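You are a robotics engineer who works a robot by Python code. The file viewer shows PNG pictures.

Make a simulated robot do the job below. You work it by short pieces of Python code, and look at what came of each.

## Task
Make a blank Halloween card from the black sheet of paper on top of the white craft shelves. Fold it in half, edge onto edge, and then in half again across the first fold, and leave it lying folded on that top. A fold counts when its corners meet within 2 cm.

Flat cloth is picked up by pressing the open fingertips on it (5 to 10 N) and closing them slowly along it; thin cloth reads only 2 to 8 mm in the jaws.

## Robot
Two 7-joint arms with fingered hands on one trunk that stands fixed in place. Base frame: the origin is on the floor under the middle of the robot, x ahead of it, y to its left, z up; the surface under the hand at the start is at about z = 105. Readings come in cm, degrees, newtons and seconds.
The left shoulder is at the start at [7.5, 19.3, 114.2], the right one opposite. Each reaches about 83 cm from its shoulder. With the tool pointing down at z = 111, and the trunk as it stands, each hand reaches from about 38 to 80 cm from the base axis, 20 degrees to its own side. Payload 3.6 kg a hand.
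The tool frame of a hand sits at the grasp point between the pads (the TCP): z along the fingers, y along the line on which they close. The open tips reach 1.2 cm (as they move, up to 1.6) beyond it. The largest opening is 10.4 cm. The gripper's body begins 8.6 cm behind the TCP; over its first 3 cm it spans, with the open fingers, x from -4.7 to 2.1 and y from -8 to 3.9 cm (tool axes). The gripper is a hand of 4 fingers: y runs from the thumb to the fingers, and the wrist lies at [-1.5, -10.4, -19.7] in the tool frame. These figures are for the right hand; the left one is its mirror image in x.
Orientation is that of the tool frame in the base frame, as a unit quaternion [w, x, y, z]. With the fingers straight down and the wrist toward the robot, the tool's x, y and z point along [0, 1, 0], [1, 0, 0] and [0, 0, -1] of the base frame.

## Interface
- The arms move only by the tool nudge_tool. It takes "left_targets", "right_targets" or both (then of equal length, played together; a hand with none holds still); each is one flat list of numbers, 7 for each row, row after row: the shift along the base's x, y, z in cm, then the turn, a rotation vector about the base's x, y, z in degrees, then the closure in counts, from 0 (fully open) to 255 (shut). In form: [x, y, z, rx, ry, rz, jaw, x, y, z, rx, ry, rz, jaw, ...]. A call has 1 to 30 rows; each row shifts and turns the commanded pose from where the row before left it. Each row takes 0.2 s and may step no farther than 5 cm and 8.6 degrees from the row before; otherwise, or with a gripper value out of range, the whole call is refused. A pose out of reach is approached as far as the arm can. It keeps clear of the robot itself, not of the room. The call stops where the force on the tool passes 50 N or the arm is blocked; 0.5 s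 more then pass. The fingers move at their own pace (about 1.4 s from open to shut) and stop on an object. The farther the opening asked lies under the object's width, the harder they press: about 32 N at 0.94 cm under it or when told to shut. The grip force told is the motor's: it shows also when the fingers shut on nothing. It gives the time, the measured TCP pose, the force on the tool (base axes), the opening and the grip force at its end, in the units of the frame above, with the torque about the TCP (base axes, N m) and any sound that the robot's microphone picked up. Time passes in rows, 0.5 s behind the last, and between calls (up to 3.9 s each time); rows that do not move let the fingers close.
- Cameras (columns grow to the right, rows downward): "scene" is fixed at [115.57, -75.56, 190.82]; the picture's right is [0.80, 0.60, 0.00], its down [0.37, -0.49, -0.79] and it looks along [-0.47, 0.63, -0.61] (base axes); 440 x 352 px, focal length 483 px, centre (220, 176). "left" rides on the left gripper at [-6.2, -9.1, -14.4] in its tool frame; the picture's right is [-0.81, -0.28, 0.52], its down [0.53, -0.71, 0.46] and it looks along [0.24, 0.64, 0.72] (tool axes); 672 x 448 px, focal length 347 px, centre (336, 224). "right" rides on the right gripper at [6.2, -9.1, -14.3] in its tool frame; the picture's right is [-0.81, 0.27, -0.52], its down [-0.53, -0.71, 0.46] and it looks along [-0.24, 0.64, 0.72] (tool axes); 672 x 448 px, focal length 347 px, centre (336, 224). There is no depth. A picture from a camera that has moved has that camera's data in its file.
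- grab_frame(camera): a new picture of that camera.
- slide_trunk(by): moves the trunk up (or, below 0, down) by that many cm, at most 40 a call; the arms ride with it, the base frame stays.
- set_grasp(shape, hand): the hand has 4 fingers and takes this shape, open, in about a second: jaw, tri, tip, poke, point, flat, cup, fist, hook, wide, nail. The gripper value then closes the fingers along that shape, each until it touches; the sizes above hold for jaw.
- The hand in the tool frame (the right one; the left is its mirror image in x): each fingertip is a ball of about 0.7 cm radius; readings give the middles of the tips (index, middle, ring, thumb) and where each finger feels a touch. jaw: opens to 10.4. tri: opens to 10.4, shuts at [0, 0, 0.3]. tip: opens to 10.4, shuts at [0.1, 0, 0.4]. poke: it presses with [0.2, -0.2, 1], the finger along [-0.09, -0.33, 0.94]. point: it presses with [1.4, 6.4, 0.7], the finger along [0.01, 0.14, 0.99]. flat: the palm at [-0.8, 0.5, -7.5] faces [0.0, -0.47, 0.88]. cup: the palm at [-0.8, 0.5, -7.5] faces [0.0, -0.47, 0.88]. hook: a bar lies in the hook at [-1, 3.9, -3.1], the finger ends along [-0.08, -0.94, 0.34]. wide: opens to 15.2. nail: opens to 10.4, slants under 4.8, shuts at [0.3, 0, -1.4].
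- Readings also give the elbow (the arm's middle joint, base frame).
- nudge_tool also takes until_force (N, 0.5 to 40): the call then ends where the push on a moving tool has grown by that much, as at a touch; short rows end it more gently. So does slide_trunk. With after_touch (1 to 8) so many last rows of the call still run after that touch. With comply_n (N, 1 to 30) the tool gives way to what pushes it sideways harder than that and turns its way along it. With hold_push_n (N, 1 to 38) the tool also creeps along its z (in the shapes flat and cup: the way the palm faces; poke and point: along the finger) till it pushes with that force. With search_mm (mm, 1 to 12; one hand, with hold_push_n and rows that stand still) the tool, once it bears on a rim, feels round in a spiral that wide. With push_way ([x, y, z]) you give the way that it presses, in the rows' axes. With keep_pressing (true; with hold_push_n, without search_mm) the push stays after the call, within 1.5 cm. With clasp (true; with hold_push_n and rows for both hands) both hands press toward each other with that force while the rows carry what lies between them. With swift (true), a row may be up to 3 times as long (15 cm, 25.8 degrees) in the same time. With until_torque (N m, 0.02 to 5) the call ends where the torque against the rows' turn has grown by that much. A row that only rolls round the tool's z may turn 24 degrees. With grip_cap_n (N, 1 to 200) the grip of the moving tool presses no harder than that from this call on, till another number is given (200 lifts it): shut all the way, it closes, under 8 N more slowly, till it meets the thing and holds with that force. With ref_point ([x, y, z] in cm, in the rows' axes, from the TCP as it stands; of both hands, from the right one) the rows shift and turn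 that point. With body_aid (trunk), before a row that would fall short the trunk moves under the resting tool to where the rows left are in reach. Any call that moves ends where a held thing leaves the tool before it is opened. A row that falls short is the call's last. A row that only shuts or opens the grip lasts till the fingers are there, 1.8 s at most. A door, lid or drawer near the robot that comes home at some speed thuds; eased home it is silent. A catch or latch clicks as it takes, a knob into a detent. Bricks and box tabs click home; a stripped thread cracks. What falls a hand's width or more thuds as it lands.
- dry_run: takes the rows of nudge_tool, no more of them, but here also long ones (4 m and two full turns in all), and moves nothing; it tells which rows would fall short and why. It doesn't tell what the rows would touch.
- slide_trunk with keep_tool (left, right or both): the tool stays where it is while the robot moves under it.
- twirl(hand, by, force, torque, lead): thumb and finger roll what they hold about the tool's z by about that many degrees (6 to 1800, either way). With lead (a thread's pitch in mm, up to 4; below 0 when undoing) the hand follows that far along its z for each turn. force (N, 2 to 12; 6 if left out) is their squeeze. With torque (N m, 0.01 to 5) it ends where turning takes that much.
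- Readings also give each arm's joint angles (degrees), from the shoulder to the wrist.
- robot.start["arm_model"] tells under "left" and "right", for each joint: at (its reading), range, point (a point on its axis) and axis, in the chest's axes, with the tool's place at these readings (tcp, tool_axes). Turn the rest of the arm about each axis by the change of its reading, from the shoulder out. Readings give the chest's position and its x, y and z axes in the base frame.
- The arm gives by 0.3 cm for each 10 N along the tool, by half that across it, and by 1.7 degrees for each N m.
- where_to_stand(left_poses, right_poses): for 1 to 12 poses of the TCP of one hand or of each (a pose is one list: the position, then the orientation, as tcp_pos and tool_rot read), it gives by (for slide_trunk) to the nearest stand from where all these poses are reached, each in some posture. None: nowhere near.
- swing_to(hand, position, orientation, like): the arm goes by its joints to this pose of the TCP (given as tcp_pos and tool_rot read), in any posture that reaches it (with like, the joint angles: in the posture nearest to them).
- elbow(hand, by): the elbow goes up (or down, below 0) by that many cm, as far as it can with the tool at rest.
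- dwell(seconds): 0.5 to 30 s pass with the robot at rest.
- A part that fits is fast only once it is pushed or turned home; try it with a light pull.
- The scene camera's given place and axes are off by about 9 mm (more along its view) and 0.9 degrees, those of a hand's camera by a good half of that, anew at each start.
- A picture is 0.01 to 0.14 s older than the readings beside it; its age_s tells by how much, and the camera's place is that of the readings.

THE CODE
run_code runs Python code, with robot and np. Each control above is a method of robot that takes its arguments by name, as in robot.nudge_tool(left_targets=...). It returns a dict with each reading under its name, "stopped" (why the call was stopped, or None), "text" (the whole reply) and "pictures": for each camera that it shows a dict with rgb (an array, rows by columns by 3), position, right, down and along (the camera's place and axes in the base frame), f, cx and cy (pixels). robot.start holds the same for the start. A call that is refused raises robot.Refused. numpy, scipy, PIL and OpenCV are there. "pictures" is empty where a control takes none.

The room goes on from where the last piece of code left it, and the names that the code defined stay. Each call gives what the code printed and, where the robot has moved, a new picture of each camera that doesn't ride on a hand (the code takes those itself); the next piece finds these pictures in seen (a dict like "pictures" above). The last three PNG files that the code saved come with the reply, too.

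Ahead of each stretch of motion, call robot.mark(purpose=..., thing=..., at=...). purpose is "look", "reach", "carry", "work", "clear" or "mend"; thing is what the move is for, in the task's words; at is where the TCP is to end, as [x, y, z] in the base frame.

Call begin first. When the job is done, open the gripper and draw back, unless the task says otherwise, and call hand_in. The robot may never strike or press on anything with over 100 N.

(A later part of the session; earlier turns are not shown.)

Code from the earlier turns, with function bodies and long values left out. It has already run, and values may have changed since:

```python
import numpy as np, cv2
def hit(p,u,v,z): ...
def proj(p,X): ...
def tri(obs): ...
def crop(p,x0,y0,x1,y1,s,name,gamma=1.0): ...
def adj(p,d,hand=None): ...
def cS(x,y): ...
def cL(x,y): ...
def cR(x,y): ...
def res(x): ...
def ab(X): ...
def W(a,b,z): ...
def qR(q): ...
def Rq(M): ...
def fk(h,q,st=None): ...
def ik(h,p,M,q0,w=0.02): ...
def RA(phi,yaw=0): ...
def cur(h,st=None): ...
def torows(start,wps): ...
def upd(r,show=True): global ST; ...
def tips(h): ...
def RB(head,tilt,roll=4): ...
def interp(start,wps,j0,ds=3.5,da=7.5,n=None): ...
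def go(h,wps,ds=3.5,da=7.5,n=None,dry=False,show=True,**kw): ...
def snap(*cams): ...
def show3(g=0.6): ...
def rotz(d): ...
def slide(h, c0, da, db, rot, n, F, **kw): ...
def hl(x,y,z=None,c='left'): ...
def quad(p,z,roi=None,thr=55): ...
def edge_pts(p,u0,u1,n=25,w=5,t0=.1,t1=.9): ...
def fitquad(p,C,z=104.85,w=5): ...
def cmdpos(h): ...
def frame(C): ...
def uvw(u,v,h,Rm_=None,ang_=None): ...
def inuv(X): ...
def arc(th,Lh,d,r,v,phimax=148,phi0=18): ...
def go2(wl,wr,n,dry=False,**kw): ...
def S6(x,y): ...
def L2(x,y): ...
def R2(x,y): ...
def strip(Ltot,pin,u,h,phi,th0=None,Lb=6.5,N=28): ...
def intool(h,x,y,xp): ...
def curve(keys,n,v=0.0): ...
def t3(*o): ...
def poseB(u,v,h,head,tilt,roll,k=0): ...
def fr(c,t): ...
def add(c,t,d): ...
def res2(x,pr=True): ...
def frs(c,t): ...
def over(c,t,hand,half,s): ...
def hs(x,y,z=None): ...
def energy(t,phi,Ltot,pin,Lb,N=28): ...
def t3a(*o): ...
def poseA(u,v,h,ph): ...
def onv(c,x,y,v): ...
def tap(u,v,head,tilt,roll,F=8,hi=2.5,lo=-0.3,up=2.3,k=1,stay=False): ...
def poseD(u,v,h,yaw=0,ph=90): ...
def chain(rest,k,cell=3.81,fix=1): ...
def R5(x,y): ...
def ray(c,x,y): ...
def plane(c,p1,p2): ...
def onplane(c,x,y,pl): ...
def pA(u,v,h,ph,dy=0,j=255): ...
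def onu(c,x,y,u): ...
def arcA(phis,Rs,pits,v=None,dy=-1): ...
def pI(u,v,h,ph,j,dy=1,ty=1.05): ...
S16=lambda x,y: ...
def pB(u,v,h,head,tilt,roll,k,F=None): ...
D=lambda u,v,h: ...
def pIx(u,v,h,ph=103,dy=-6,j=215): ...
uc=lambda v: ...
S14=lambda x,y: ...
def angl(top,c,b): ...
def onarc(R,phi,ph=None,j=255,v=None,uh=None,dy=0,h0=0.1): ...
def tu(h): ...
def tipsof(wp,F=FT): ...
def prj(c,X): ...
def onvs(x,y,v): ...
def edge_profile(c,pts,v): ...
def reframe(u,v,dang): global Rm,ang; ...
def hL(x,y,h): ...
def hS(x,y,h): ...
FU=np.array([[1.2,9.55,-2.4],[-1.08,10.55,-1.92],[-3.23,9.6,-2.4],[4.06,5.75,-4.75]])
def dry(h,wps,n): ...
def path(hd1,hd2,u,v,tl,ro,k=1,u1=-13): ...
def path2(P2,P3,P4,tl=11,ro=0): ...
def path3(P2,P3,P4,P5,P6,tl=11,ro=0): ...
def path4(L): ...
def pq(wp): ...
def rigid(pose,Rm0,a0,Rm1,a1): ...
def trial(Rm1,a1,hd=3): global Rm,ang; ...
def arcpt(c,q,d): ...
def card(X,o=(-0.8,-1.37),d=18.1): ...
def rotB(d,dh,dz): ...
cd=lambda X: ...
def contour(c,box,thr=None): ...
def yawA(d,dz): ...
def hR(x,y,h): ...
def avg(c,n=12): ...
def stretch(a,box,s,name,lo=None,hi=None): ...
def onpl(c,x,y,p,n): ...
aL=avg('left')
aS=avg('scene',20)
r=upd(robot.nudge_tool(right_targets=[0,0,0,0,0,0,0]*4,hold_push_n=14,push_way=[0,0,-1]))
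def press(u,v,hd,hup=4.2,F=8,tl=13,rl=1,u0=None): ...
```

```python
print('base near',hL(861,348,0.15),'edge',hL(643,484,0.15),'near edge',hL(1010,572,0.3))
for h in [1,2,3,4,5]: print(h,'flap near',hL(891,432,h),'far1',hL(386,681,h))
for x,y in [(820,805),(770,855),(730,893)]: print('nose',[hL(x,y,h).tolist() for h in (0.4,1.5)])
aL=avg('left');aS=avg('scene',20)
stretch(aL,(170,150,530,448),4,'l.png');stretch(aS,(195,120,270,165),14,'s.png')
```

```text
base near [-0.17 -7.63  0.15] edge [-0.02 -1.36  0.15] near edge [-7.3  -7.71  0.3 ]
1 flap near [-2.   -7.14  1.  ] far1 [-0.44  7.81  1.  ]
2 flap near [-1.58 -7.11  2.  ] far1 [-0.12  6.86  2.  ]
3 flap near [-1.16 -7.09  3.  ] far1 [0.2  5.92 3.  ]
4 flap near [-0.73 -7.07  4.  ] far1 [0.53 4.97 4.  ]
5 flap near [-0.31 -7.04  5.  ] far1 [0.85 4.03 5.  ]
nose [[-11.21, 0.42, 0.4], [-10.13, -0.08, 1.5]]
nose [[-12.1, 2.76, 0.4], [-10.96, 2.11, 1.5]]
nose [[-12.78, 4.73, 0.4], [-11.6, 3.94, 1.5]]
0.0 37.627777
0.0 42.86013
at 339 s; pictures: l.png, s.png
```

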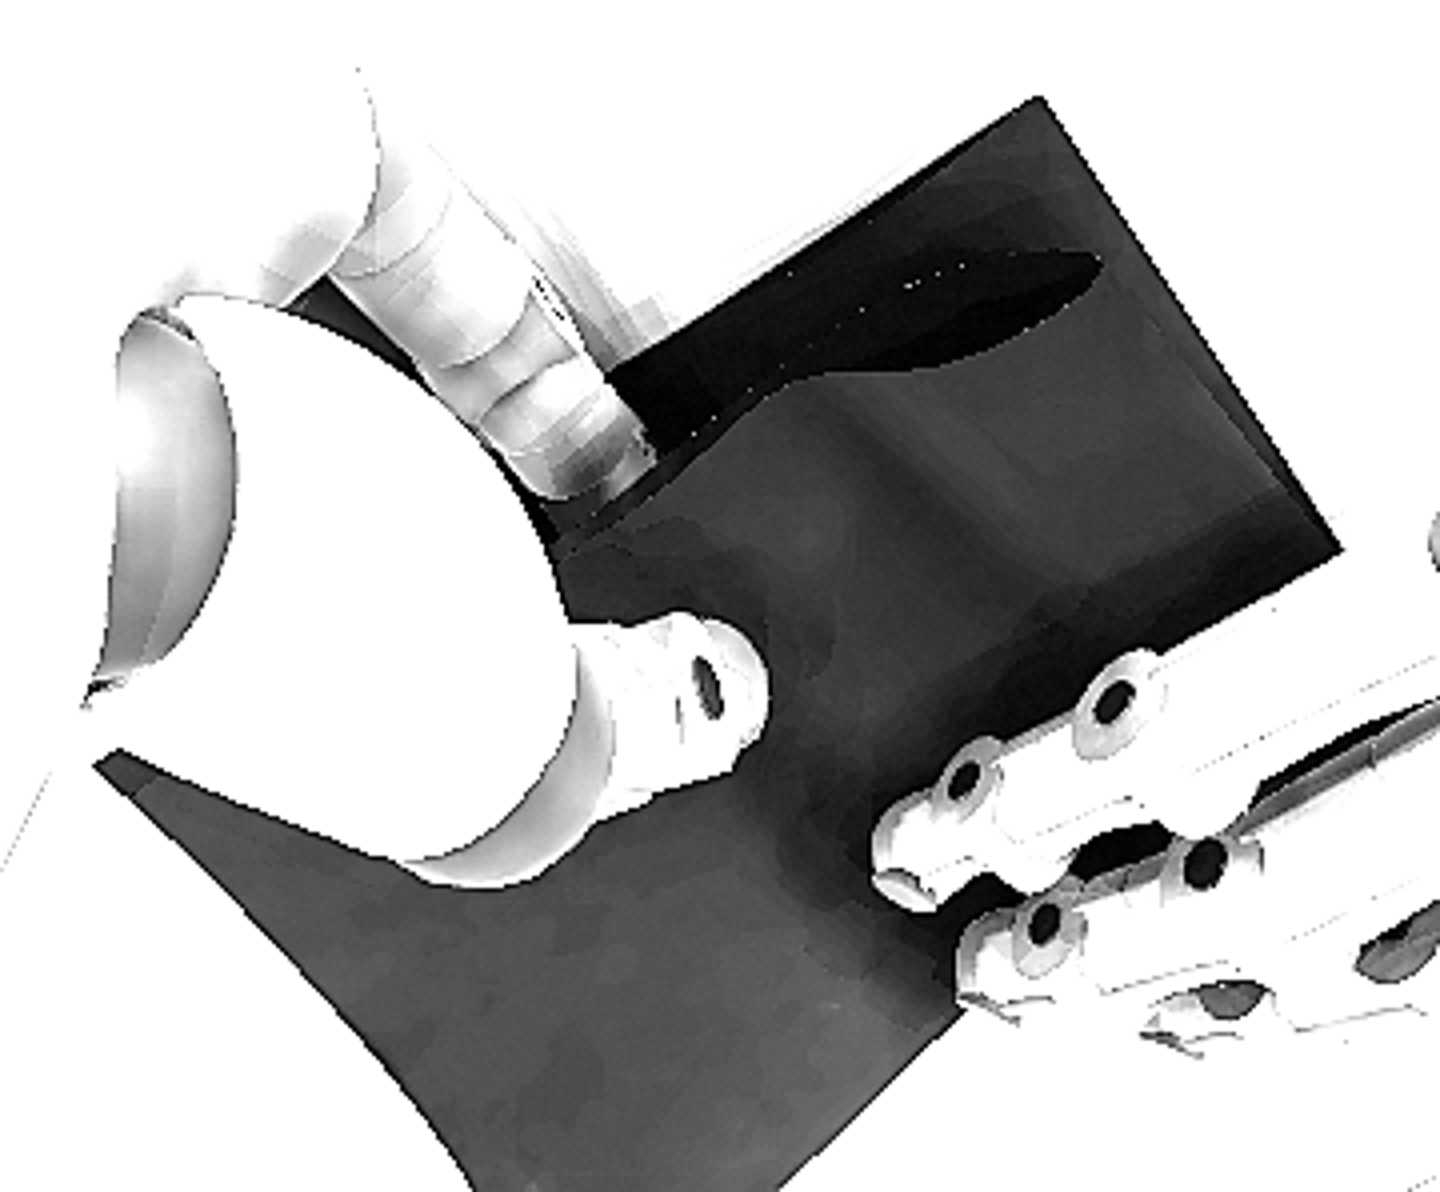

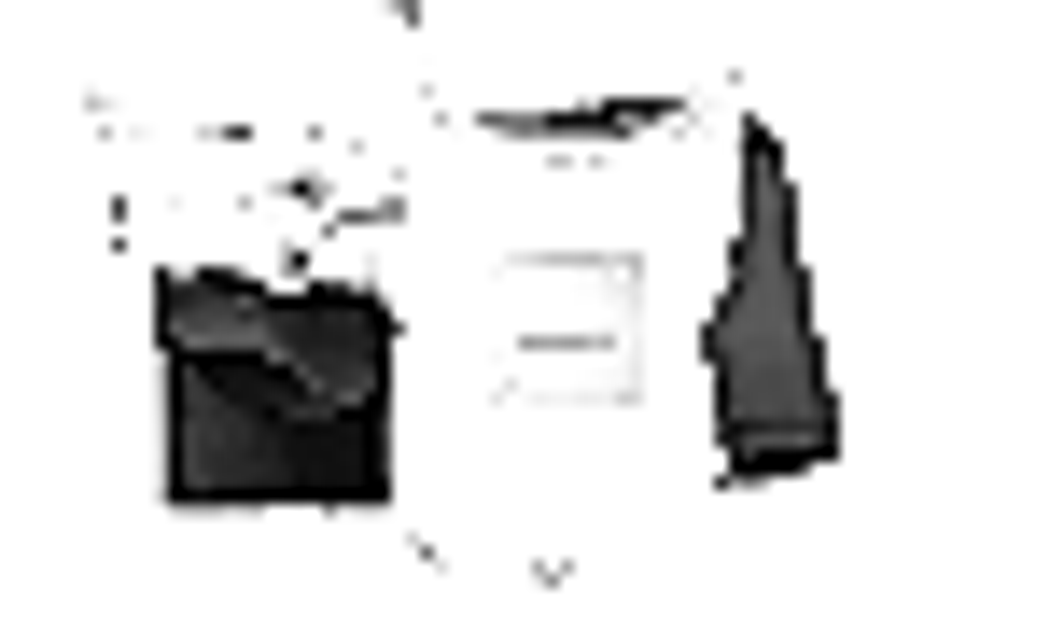

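```python
press(-10.35,4.4,15,hup=4.4,F=8,u0=-10.1)
show3()
```

```text
hover [[-12.05, 2.94, 4.18], [-10.2, 4.59, 3.9], [-7.74, 4.23, 4.21], [-13.65, -1.89, 5.66]] None
t 343.6 stopped: stopped in row 8 (right hand): the force on the tool changed by as much as was asked; the commanded pose now lies on the row's line, as far along as the tool got
left abz [ 12.71  49.74 106.4 ] F [ 2.05 -1.2   3.5 ] gap 0.55 grip 4.9 q [148.3, 41.8, -107.8, 92.1, 108.6, -109.8, -6.0]
right abz [  5.95  45.99 100.73] F [0.14 1.56 5.1 ] gap 9.6 grip 0.1 q [132.8, -7.3, -92.8, 107.5, -132.0, 61.9, -101.1]
[[-2.6, -0.95, 0.83], [1.92, 0.07, 4.81], [2.37, 1.71, 5.35], [-3.46, -0.71, 2.11]] [[-12.18, 2.61, 0.7], [-10.3, 4.28, 0.8], [-8.07, 4.03, 0.82], [-13.76, -2.31, 1.87]]
at 344 s; pictures: scene, s.png, l.png, r.png
```

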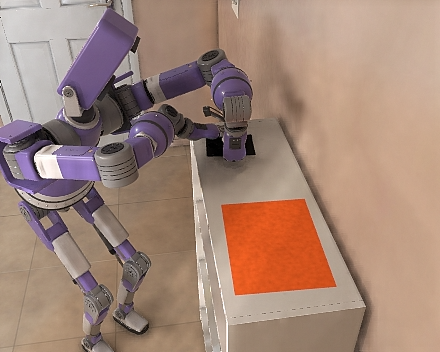

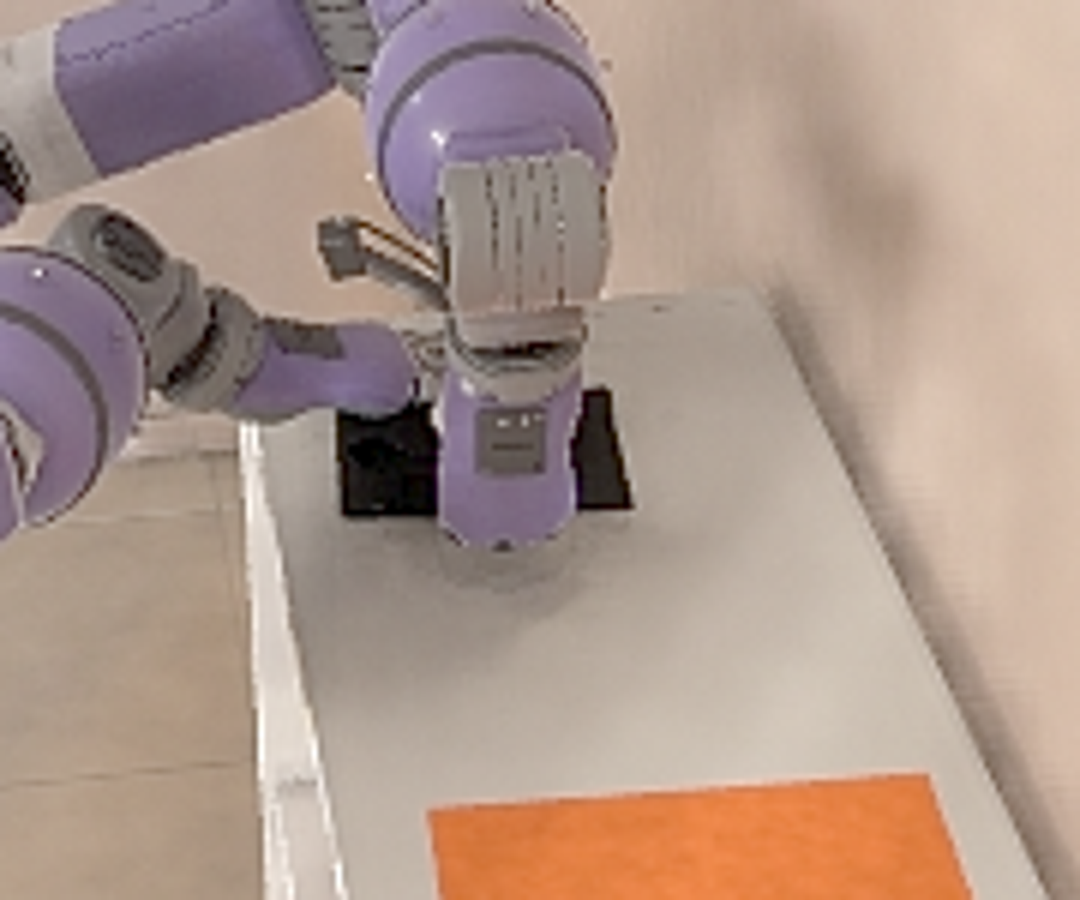

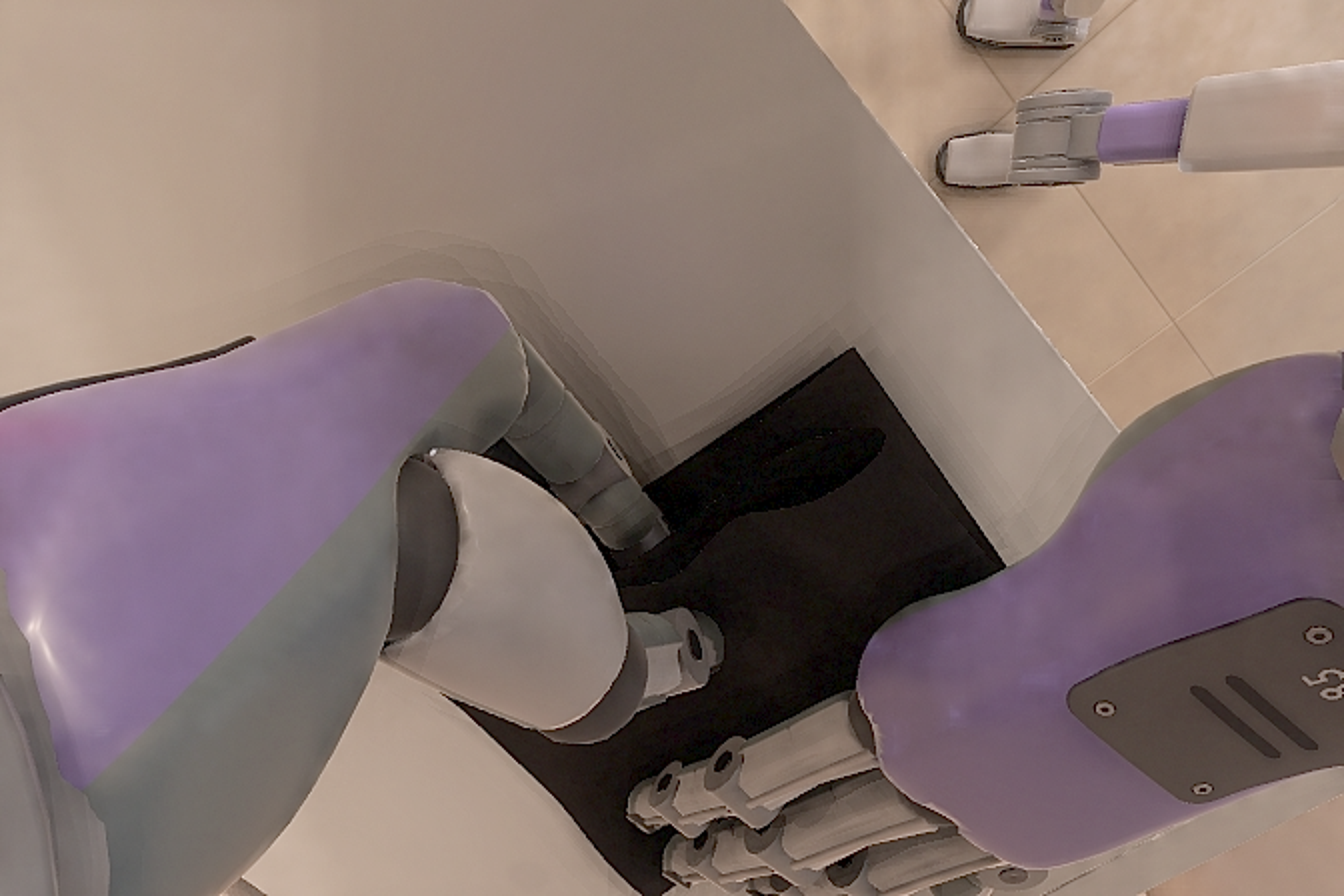

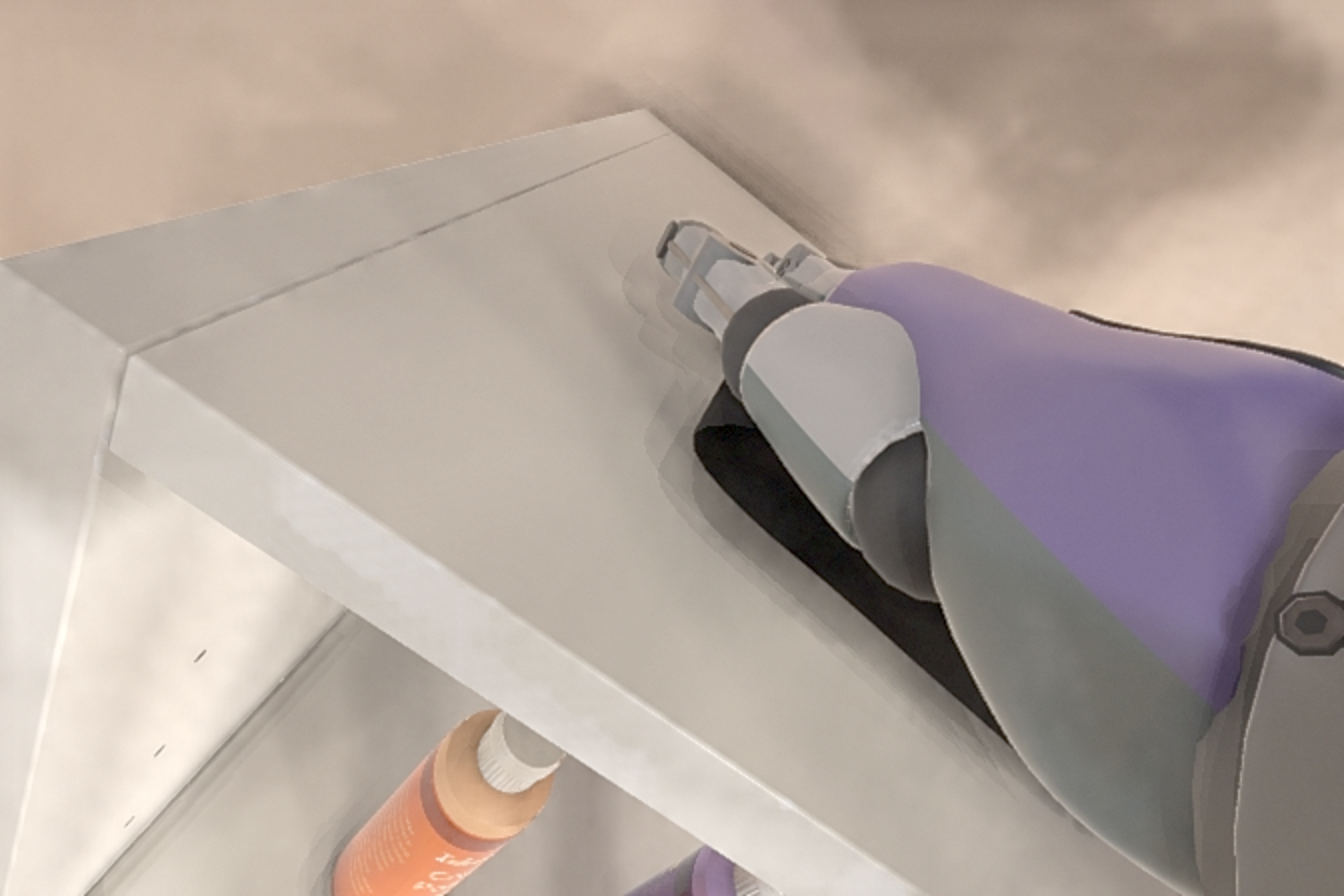

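```python
aL=avg('left');aS=avg('scene',20);aR=avg('right')
stretch(aL,(190,150,530,448),4,'l.png');stretch(aS,(195,120,270,165),14,'s.png');stretch(aR,(320,170,520,390),5,'r.png')
print('base near',hL(854,347,0.15),'edge',hL(643,487,0.15),'near edge',hL(1004,567,0.3),'far edge',hL(443,692,0.3),hL(645,893,0.3))
print('scene',hS(343,516,0.1),hS(635,509,0.1),hS(611,389,0.3))
for x,y in [(1000,740),(730,492),(695,450),(695,435),(715,423),(750,427)]: print((x,y),np.round(onv('right',x,y,-7.6),2))
```

```text
0.0 39.07222
0.0 42.96327
0.5 53.5712
base near [-0.07 -7.57  0.15] edge [-0.09 -1.36  0.15] near edge [-7.1 -7.7  0.3] far edge [-1.89  7.26  0.3 ] [-11.45   7.07   0.3 ]
scene [-0.08 -7.83  0.1 ] [-0.23  7.15  0.1 ] [-11.29   6.74   0.3 ]
(1000, 740) [-2.98 -7.6   0.32]
(730, 492) [-9.93 -7.6   0.65]
(695, 450) [-10.94  -7.6    0.85]
(695, 435) [-11.12  -7.6    1.09]
(715, 423) [-10.99  -7.6    1.54]
(750, 427) [-10.48  -7.6    1.92]
at 344 s; pictures: l.png, s.png, r.png
```

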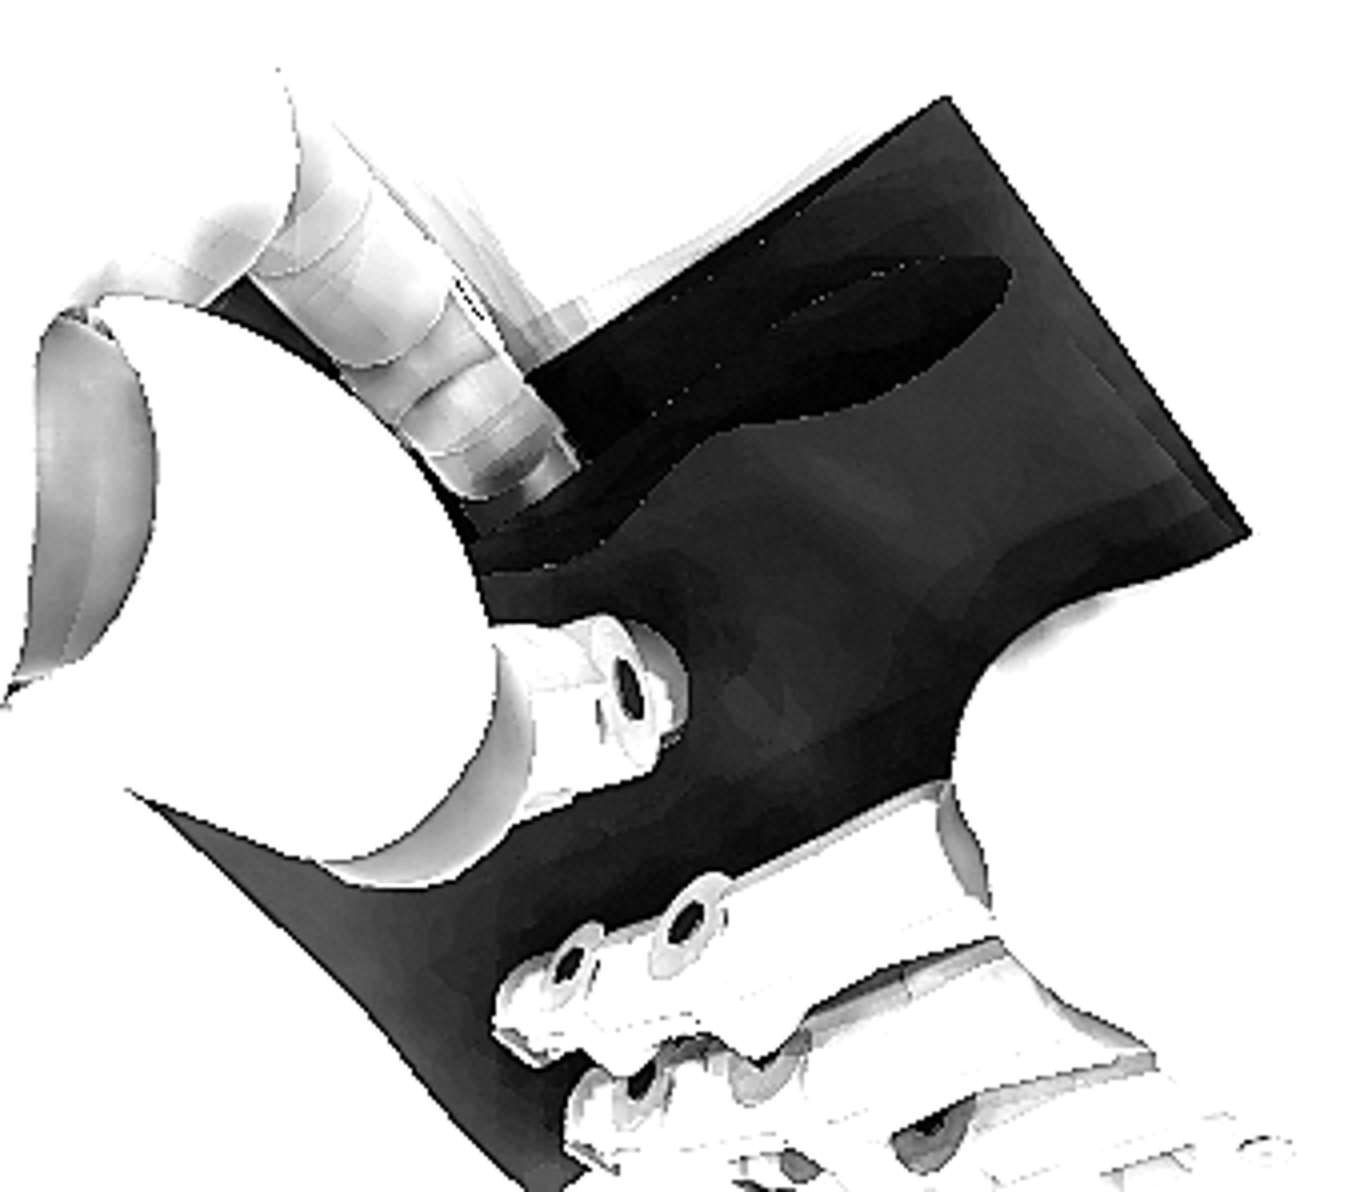

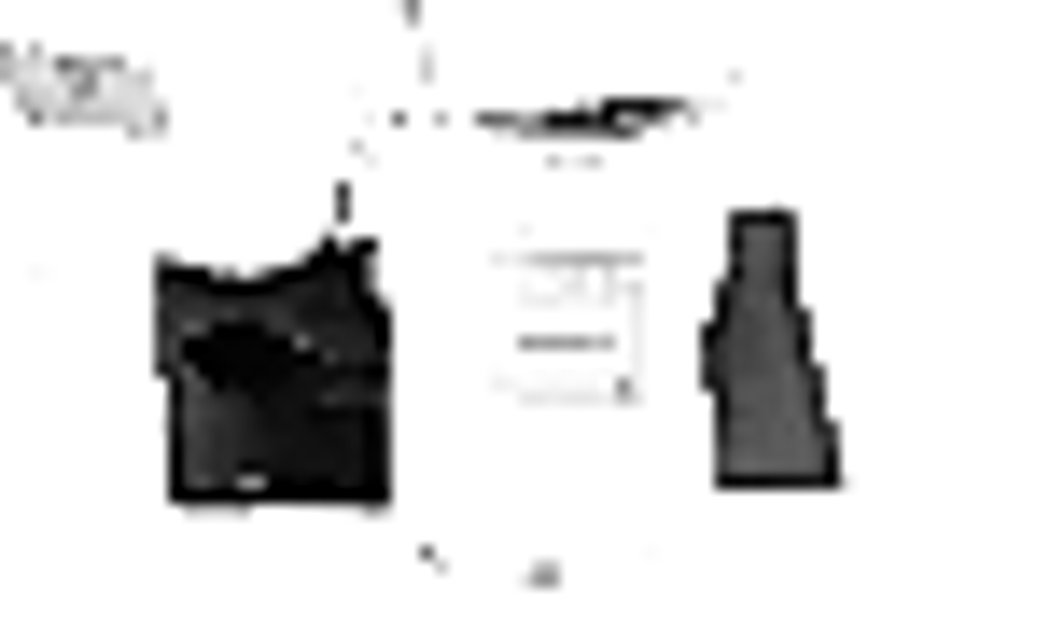

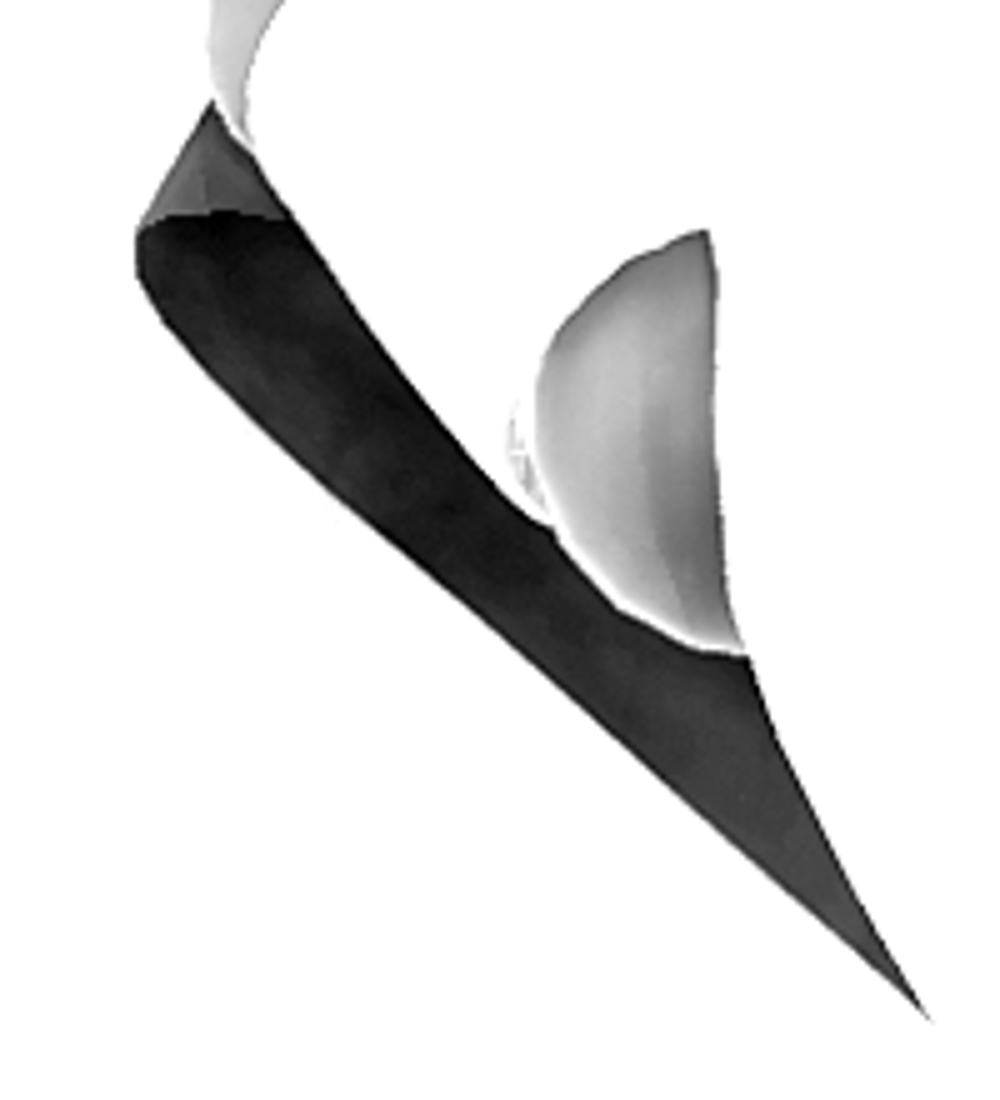

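```python
p,M=cur('left')
w1=(p+D(0.1,0,1.05),M,218);w2=(p+D(4.8,0,1.3),M,218);w3=(p+D(7.0,0,2.6),M,218)
robot.mark(purpose='clear',thing='black sheet of paper',at=[float(x) for x in w3[0]])
r=go('left',[w1,w1,w2,w3],n=[3,1,5,2])
print(tu('left').tolist(),tu('right').tolist());show3()
```

```text
t 346.2 stopped: None
left abz [ 19.71  48.92 108.81] F [ 0.64 -0.78 -0.1 ] gap 1.79 grip 0.0 q [149.5, 27.3, -110.1, 75.1, 113.0, -110.2, -9.9]
right abz [  5.83  46.03 100.85] F [ 0.42 -0.14  6.3 ] gap 9.6 grip 0.0 q [133.1, -7.3, -92.6, 107.6, -132.0, 62.0, -101.0]
[[4.89, -0.7, 2.32], [8.16, 0.09, 6.68], [8.69, 1.91, 7.49], [3.25, -0.66, 4.97]] [[-12.27, 2.6, 0.89], [-10.38, 4.27, 0.81], [-8.06, 3.95, 0.92], [-13.85, -2.33, 2.03]]
at 346 s; pictures: scene, s.png, l.png, r.png
```

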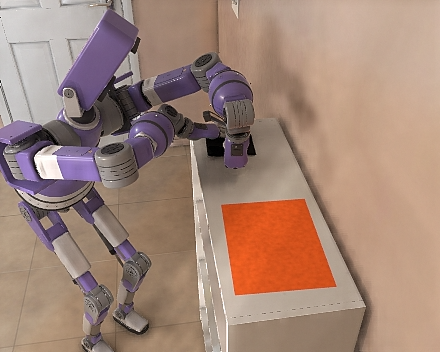

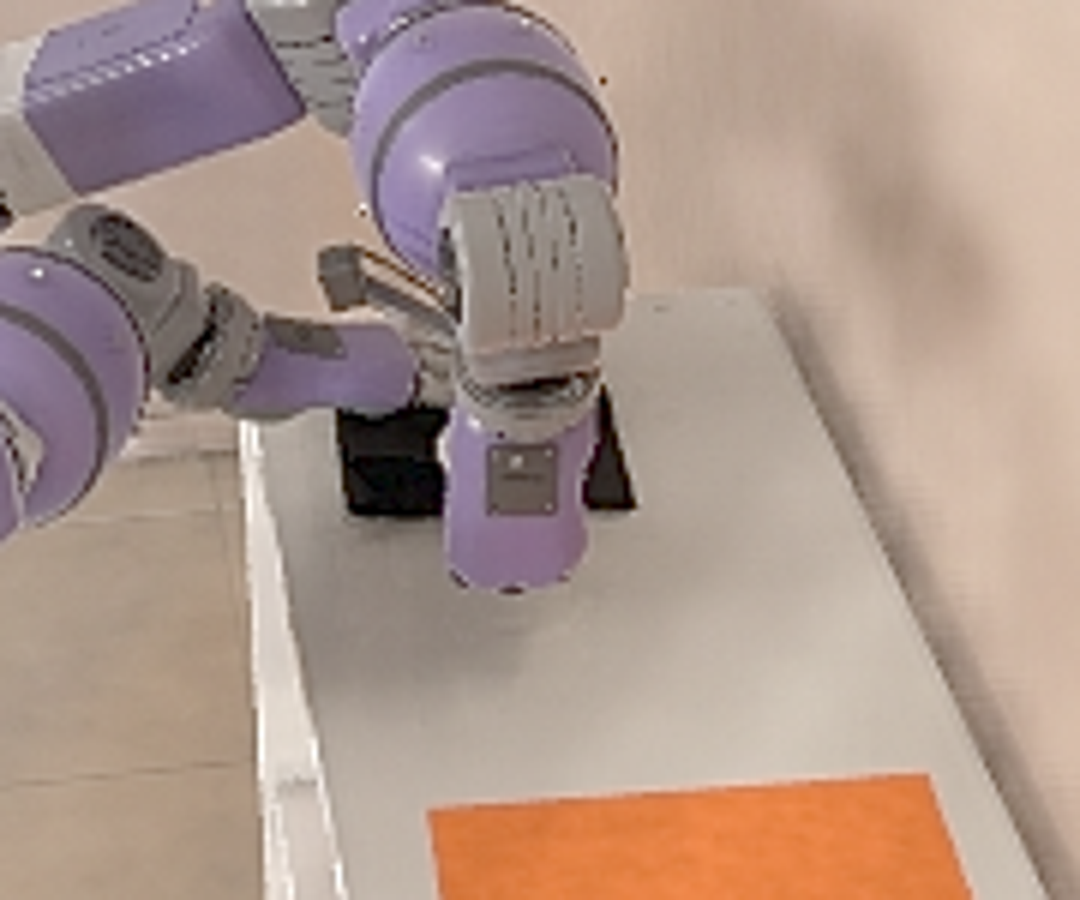

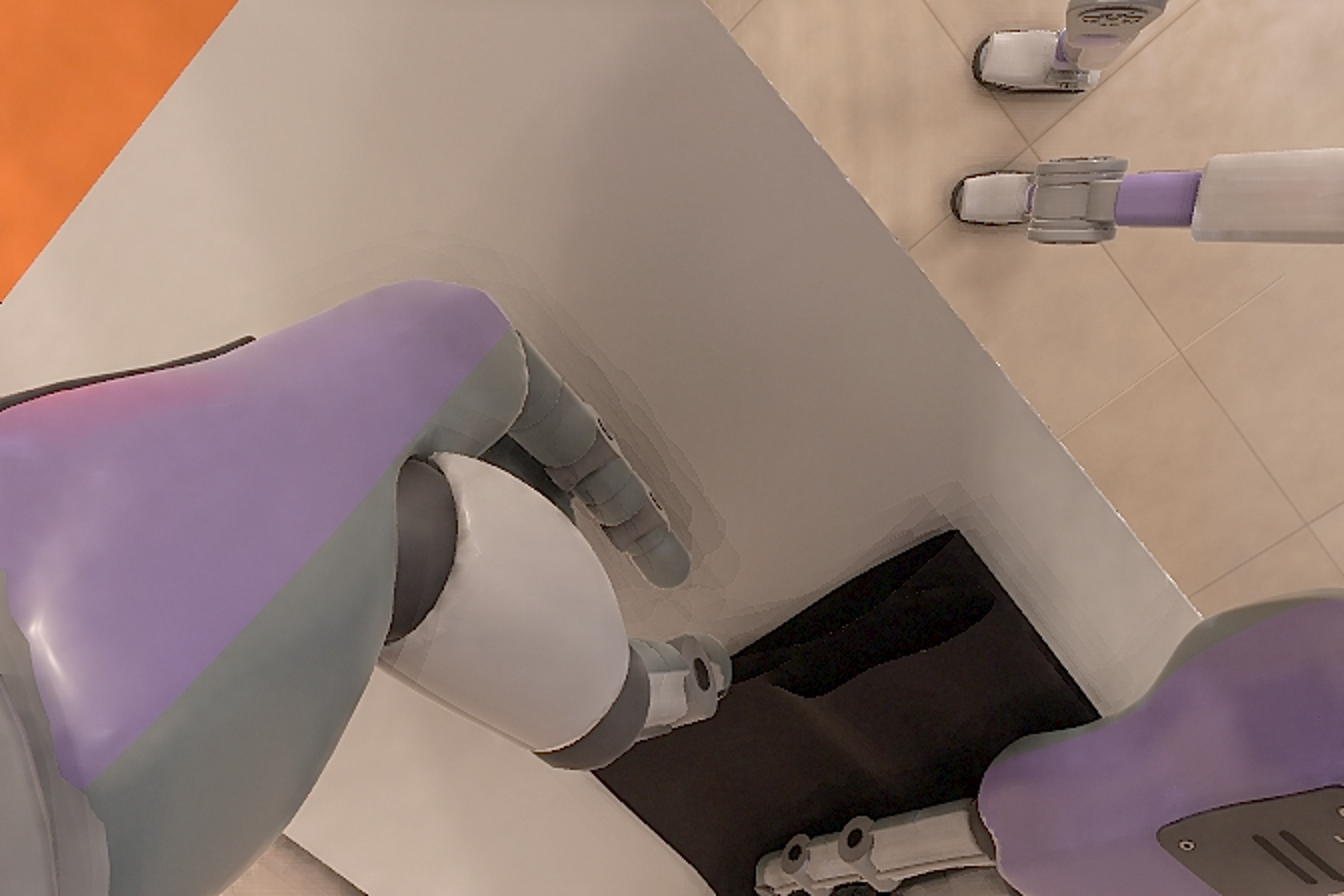

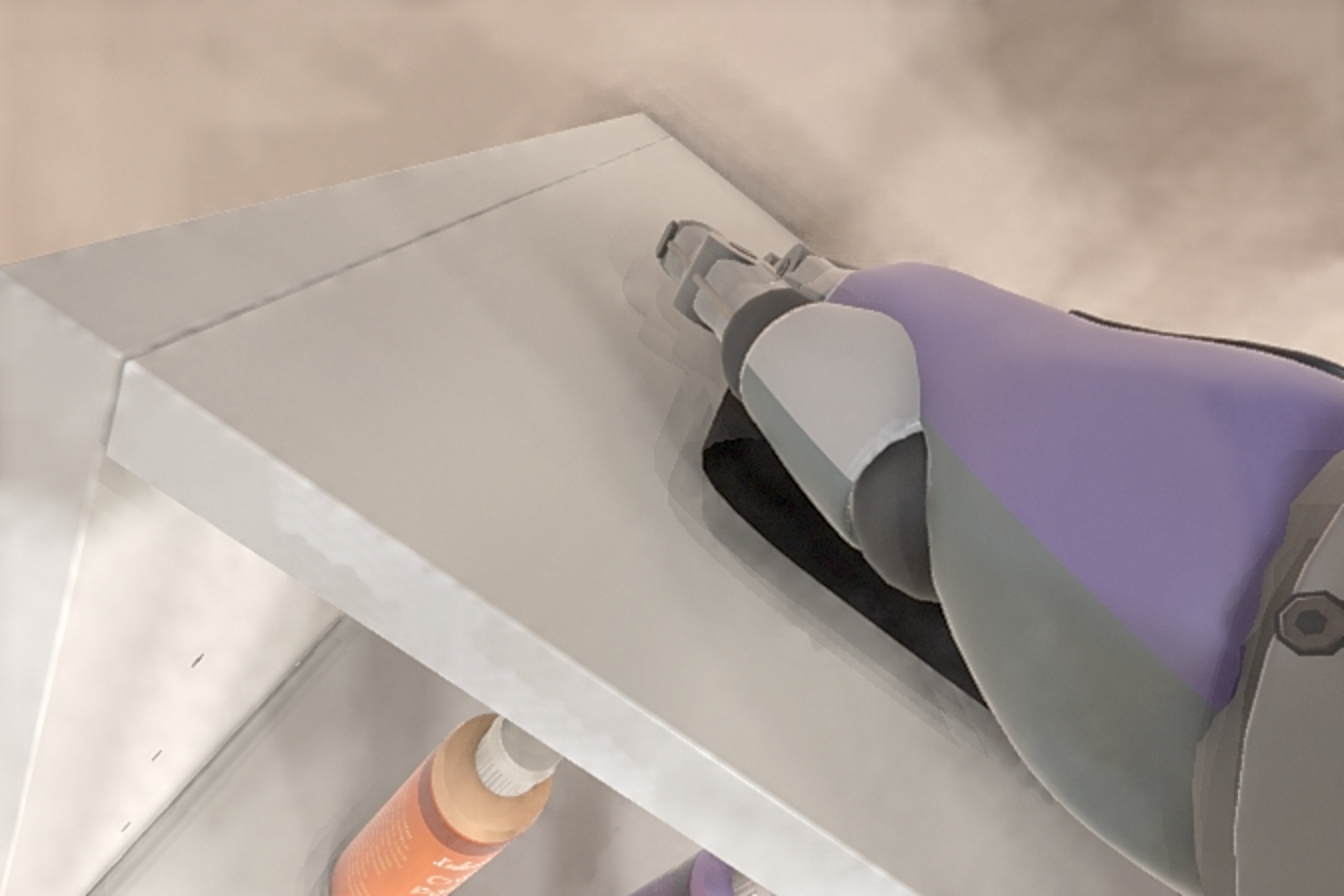

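```python
aL=avg('left',16);aS=avg('scene',20);aR=avg('right')
stretch(aL,(280,240,580,448),5,'l.png');stretch(aS,(195,120,270,165),14,'s.png');stretch(aR,(320,170,520,390),5,'r.png')
for h in [0.15,0.6,1]: print('base near',hL(959,531,h))
for h in [1,2,3,4,5]: print(h,'flap near',hL(993,603,h),'ridge',hL(805,698,h))
for x,y in [(985,705),(735,505),(703,467),(703,453),(720,440),(755,438)]: print((x,y),np.round(onv('right',x,y,-7.4),2))
```

```text
0.020833334 35.035835
0.0 47.85343
0.5833333 53.186974
base near [-0.2  -7.39  0.15]
base near [ 0.08 -7.38  0.6 ]
base near [ 0.33 -7.37  1.  ]
1 flap near [-2.28 -7.06  1.  ] ridge [-2.15 -0.72  1.  ]
2 flap near [-1.51 -7.04  2.  ] ridge [-1.38 -1.06  2.  ]
3 flap near [-0.74 -7.03  3.  ] ridge [-0.62 -1.4   3.  ]
4 flap near [ 0.04 -7.02  4.  ] ridge [ 0.14 -1.74  4.  ]
5 flap near [ 0.81 -7.    5.  ] ridge [ 0.91 -2.08  5.  ]
(985, 705) [-3.68 -7.4   0.52]
(735, 505) [-9.78 -7.4   0.33]
(703, 467) [-10.73  -7.4    0.52]
(703, 453) [-10.9   -7.4    0.75]
(720, 440) [-10.83  -7.4    1.19]
(755, 438) [-10.38  -7.4    1.68]
at 346 s; pictures: l.png, s.png, r.png
```

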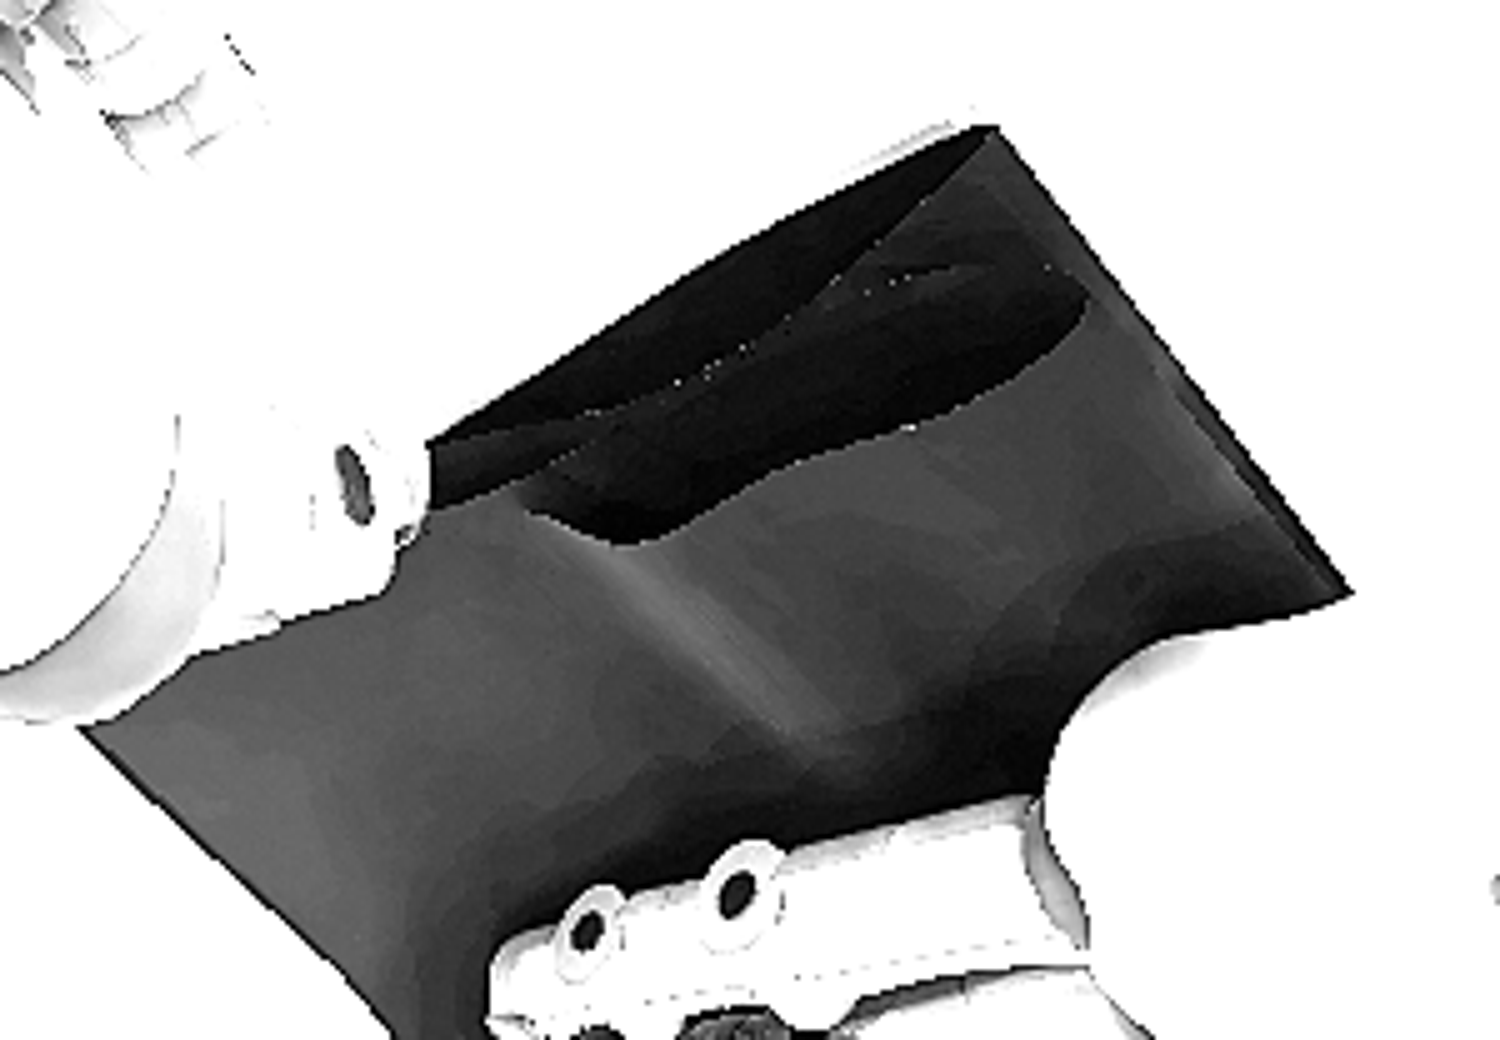

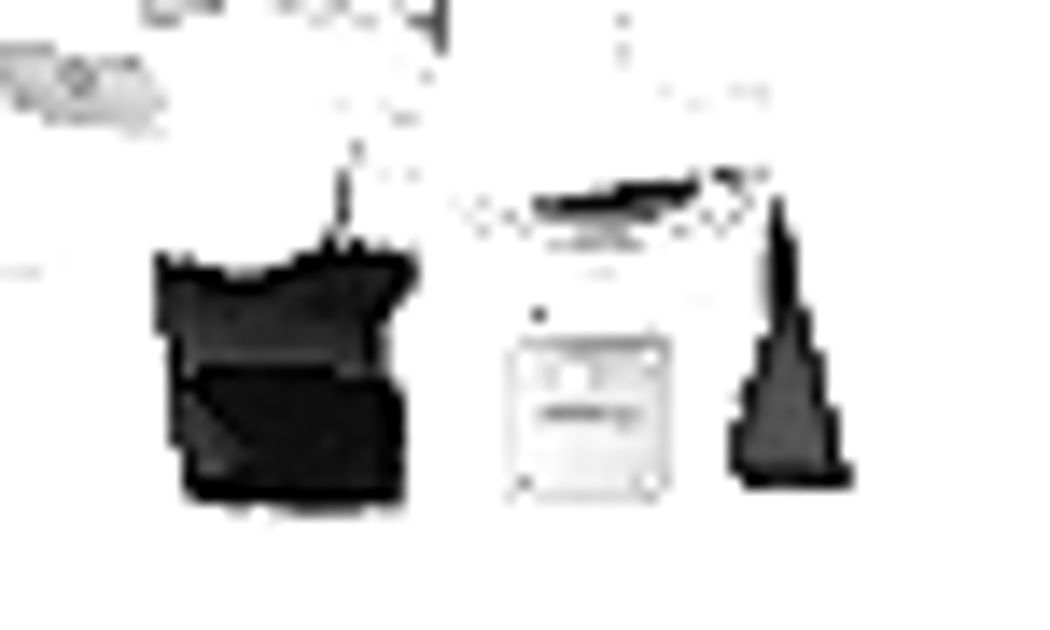

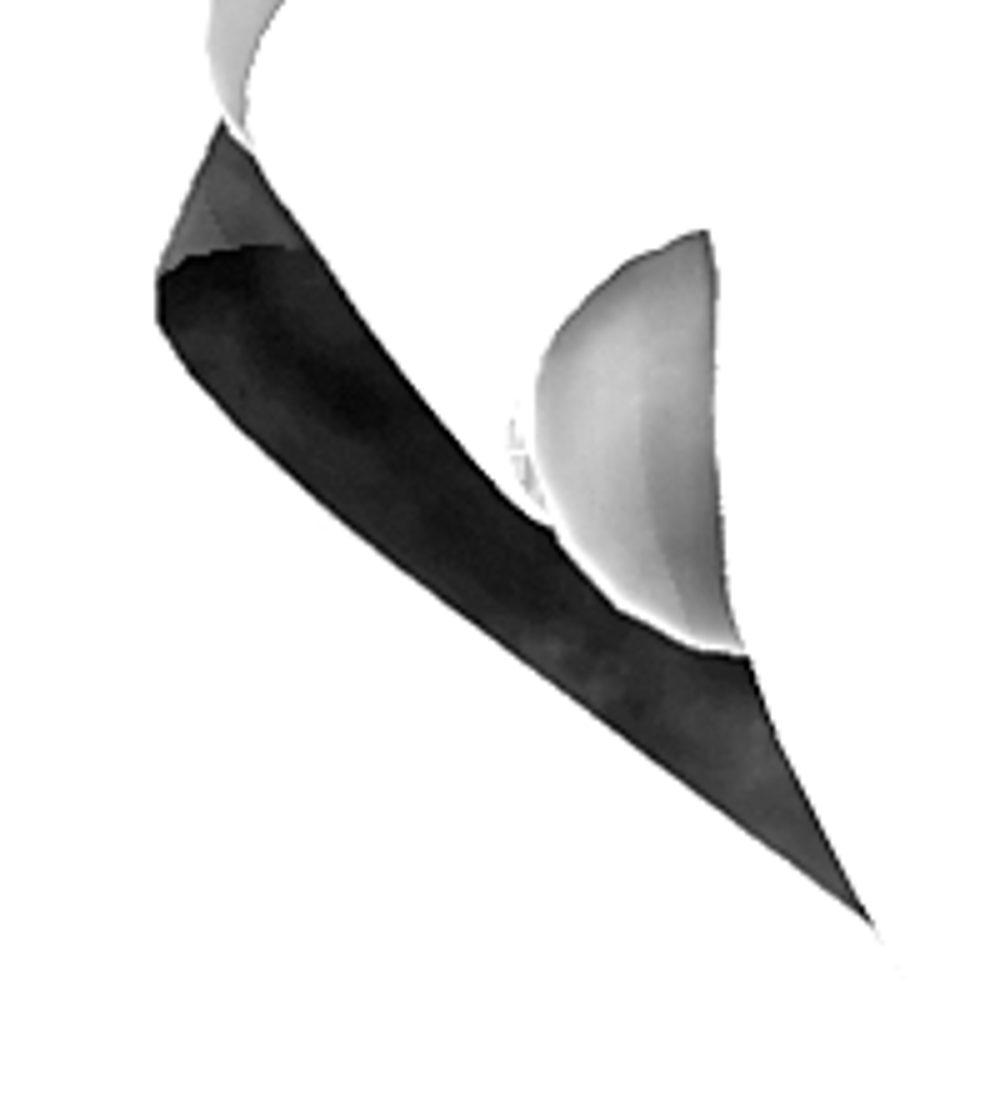

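```python
import linecache,re
ks=sorted([k for k in linecache.cache if re.fullmatch(r'code\d+',k)],key=lambda s:int(s[4:]))
print(len(ks))
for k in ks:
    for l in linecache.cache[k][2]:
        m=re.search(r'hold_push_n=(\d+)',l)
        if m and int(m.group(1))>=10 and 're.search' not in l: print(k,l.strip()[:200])
```

```text
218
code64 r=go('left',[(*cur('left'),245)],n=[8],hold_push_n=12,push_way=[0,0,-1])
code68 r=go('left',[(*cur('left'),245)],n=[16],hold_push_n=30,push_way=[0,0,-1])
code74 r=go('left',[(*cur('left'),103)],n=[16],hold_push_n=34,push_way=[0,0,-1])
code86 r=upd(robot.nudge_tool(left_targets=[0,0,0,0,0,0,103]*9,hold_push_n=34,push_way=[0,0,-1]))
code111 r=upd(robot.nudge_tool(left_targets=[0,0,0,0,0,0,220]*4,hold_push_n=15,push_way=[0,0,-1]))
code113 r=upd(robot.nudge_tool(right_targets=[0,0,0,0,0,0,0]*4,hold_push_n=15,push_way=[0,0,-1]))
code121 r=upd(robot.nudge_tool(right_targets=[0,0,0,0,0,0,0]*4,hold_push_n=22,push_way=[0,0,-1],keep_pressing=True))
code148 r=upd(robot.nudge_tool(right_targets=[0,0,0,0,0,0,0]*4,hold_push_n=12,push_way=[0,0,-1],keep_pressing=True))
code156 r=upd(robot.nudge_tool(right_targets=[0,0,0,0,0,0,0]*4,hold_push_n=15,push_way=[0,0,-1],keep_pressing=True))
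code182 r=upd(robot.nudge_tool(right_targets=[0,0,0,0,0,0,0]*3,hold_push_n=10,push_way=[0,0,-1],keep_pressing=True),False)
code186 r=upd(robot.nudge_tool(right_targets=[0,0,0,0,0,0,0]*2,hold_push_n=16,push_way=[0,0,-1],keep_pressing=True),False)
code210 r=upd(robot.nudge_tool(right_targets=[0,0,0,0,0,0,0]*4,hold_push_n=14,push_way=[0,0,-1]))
at 346 s; pictures: none, as the robot has not moved
```

```python
p,M=cur('right')
w=(p+np.array([0,0,4.6]),M,0)
robot.mark(purpose='clear',thing='black sheet of paper',at=[float(x) for x in w[0]])
r=go('right',[w],n=[6])
print(tu('right').tolist());show3()
```

```text
t 347.8 stopped: None
left abz [ 19.69  48.93 108.8 ] F [ 0.99  0.57 -0.2 ] gap 1.79 grip 0.0 q [149.5, 27.4, -110.0, 75.2, 113.0, -110.2, -9.8]
right abz [  5.69  45.93 104.98] F [-0.42 -0.28 -0.2 ] gap 9.6 grip 0.2 q [137.6, -7.0, -87.5, 105.4, -123.2, 63.1, -105.7]
[[-12.43, 2.59, 4.82], [-10.5, 4.24, 4.65], [-8.22, 3.95, 4.83], [-14.01, -2.3, 6.07]]
at 348 s; pictures: scene, s.png, l.png, r.png
```

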